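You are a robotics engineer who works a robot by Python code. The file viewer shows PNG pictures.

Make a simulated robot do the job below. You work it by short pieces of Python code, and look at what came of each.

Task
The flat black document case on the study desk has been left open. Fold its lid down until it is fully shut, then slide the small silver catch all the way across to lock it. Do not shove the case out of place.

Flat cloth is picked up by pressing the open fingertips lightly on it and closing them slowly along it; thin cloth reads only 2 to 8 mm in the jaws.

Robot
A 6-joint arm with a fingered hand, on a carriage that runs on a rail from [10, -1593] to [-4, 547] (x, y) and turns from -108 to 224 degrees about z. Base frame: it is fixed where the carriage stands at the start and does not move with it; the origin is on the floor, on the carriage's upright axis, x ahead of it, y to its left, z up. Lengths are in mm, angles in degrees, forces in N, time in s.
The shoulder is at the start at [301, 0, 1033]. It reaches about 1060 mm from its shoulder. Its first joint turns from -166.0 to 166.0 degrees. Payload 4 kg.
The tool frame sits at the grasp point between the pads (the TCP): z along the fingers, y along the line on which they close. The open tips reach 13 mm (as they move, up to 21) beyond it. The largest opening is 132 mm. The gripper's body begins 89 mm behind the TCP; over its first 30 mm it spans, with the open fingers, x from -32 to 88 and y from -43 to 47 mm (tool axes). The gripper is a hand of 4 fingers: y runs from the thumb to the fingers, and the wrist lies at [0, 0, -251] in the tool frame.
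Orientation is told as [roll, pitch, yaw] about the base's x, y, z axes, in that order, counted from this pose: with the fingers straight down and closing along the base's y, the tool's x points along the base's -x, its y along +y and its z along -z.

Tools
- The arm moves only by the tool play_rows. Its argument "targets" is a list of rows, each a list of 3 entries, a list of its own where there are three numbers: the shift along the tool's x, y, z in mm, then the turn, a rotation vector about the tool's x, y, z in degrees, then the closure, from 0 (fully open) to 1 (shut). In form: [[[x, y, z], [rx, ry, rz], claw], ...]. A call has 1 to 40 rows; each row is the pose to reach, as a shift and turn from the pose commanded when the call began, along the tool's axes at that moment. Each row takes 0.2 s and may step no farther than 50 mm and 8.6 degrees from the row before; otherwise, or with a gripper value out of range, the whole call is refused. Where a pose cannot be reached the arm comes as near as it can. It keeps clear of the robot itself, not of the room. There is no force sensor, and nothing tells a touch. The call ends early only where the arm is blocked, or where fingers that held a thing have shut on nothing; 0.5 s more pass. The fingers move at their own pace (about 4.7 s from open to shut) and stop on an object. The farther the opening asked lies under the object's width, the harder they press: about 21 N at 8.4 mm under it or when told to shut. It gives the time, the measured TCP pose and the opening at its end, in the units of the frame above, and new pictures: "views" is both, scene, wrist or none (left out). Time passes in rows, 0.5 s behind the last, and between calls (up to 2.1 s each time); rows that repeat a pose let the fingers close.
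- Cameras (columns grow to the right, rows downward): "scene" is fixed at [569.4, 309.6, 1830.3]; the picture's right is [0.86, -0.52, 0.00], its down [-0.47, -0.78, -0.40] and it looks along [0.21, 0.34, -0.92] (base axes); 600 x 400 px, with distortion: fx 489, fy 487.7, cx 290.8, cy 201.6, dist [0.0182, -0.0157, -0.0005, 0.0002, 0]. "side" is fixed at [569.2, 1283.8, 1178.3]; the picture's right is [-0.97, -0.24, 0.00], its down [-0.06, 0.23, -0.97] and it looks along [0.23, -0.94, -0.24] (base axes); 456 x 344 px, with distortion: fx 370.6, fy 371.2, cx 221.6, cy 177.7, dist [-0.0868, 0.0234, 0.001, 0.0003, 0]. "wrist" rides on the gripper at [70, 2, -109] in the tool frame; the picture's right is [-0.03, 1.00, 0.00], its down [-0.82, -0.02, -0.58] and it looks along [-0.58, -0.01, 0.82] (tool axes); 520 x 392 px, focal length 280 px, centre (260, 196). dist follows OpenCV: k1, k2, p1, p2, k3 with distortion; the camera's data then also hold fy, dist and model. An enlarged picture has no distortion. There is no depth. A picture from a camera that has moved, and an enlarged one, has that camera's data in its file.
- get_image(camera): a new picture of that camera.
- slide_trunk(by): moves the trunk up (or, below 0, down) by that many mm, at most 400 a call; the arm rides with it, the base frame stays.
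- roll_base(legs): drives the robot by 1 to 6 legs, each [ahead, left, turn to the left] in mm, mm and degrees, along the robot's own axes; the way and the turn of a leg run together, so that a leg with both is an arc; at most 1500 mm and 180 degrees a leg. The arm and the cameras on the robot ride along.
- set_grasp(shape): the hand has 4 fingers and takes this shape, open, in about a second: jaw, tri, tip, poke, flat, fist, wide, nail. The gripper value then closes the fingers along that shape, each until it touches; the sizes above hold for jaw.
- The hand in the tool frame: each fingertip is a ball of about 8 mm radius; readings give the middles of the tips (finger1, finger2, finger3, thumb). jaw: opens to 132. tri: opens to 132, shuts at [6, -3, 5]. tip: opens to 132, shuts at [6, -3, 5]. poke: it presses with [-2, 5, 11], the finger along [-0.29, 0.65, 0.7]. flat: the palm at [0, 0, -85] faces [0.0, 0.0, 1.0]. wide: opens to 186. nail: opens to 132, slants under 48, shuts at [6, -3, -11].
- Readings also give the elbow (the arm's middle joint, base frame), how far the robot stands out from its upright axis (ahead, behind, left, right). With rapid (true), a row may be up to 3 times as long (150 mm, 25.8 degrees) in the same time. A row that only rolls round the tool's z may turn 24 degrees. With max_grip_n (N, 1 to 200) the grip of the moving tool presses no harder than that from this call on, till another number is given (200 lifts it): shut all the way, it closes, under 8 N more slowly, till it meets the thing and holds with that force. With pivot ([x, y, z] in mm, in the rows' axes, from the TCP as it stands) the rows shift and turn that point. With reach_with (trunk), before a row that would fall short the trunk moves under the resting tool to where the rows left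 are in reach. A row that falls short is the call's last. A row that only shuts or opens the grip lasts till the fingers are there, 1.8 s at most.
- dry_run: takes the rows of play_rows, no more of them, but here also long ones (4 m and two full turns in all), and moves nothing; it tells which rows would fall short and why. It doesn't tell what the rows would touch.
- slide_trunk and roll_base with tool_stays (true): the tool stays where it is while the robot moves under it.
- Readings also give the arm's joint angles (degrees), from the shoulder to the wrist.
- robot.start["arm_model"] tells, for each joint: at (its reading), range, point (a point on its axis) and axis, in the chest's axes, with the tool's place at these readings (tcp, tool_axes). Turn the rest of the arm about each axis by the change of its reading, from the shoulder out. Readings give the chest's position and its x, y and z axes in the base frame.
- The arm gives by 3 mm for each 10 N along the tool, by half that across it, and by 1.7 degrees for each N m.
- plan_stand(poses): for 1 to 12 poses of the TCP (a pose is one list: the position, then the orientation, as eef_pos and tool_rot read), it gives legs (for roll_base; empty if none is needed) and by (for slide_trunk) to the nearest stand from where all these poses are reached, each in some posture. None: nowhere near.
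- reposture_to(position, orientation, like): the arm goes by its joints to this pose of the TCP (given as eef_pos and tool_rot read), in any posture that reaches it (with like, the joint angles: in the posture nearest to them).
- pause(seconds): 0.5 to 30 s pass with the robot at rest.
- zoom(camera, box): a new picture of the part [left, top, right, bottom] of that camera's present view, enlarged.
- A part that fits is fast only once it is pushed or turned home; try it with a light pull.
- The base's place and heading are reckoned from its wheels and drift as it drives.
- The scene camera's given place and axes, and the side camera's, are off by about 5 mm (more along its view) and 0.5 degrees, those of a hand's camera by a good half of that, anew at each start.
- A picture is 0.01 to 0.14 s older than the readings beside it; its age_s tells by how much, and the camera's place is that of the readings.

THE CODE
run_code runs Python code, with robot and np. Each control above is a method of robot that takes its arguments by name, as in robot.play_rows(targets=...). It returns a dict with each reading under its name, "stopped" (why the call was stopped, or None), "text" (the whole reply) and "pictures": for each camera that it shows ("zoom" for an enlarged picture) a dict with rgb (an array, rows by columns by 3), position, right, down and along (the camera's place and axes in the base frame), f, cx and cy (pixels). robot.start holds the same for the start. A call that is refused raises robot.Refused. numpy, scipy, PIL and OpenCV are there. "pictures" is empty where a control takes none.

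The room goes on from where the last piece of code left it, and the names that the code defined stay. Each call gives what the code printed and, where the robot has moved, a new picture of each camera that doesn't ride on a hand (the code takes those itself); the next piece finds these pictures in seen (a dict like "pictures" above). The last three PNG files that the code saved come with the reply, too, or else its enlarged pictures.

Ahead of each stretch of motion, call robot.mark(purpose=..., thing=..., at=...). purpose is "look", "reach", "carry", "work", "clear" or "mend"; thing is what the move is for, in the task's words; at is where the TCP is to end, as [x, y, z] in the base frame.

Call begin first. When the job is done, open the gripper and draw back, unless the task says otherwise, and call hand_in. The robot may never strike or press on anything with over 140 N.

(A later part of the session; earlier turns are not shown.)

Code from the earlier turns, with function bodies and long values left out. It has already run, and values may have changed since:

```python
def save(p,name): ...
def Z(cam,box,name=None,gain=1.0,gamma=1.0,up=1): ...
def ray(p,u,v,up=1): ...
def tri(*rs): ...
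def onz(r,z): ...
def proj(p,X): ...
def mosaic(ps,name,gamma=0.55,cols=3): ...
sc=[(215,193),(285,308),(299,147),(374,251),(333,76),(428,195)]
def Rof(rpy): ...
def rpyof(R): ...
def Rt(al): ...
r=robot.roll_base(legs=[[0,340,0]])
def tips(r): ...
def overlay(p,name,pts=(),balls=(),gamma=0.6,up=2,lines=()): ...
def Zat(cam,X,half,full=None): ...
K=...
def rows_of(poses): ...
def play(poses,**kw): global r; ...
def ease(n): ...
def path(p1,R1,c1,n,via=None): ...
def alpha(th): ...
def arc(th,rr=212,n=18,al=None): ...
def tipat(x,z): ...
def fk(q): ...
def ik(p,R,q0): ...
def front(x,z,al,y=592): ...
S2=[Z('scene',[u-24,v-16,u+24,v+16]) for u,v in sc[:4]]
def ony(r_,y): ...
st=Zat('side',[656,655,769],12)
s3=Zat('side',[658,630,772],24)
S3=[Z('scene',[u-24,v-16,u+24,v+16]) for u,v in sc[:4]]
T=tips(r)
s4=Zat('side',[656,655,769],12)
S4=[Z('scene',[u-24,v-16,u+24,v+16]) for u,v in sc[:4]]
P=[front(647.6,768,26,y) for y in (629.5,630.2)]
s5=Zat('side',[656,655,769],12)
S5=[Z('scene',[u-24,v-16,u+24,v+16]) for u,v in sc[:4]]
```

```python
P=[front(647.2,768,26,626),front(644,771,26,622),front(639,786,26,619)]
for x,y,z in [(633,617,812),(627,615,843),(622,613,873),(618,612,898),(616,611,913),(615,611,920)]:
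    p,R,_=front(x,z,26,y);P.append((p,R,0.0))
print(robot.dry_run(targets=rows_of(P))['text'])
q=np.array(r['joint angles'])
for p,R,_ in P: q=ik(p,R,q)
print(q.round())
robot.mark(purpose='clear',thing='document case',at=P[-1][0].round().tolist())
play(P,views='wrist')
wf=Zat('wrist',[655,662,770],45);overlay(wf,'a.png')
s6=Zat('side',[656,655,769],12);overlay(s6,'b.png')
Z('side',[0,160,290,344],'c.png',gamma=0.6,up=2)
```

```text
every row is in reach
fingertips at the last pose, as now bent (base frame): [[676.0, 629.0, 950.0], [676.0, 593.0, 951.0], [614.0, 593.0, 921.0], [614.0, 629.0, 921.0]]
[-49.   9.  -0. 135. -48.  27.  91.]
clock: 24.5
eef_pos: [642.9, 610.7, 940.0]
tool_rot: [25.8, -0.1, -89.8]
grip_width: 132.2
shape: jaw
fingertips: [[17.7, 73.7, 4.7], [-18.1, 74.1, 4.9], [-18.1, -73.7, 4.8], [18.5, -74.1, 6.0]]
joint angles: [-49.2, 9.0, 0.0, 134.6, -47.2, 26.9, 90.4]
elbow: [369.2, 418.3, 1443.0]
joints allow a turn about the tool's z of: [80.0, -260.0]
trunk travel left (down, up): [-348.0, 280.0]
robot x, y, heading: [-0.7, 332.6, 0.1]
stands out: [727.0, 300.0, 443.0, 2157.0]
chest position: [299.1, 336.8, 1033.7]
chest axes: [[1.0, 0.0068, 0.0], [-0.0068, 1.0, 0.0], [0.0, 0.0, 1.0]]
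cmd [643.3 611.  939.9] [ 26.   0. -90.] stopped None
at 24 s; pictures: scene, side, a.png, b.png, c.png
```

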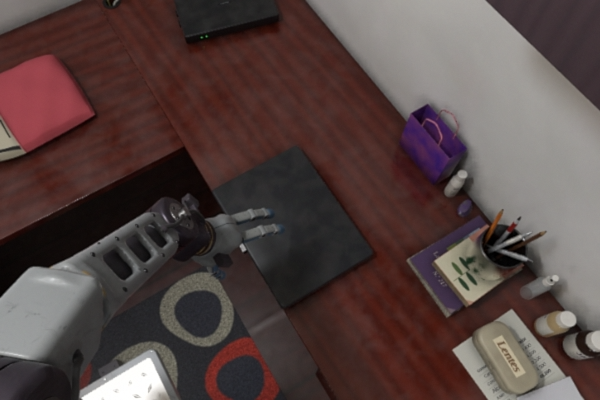

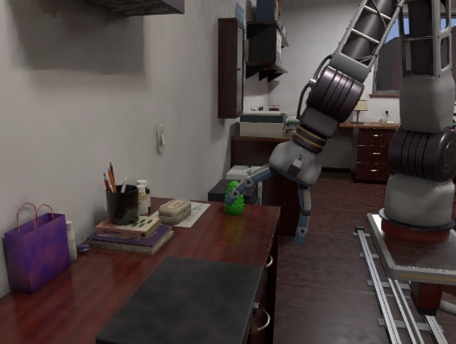

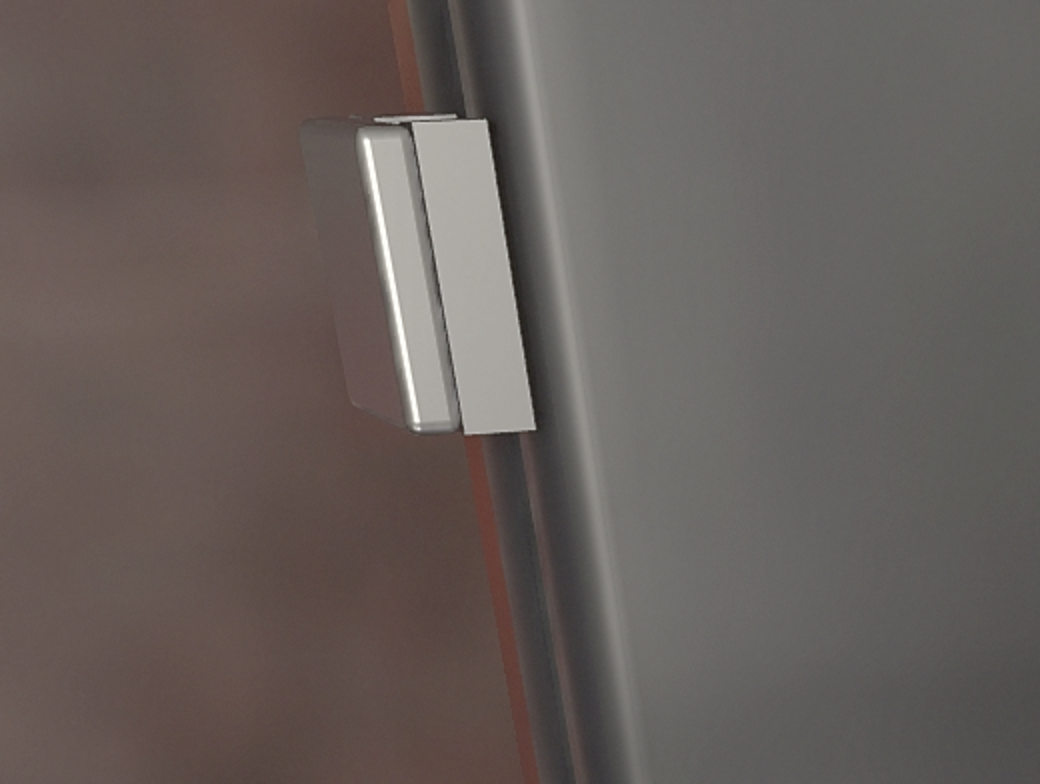

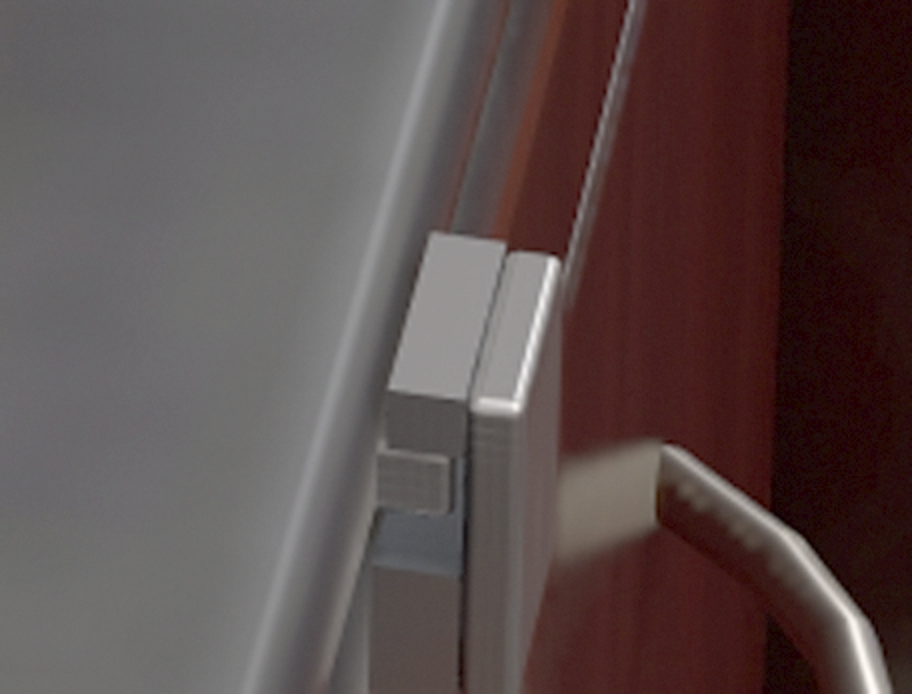

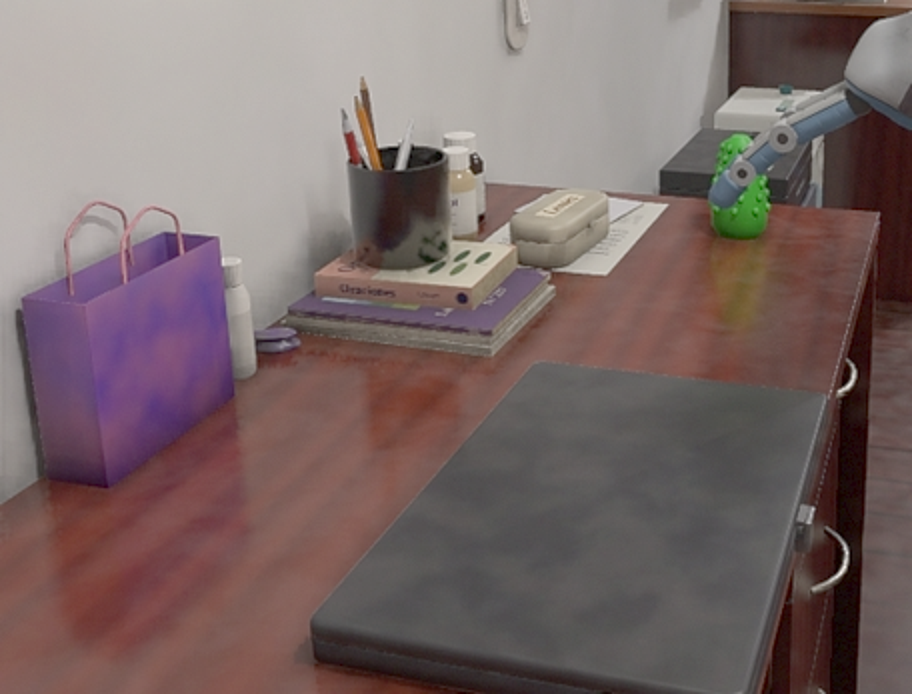

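Request:
hand_in()

```text
Handed in.
```

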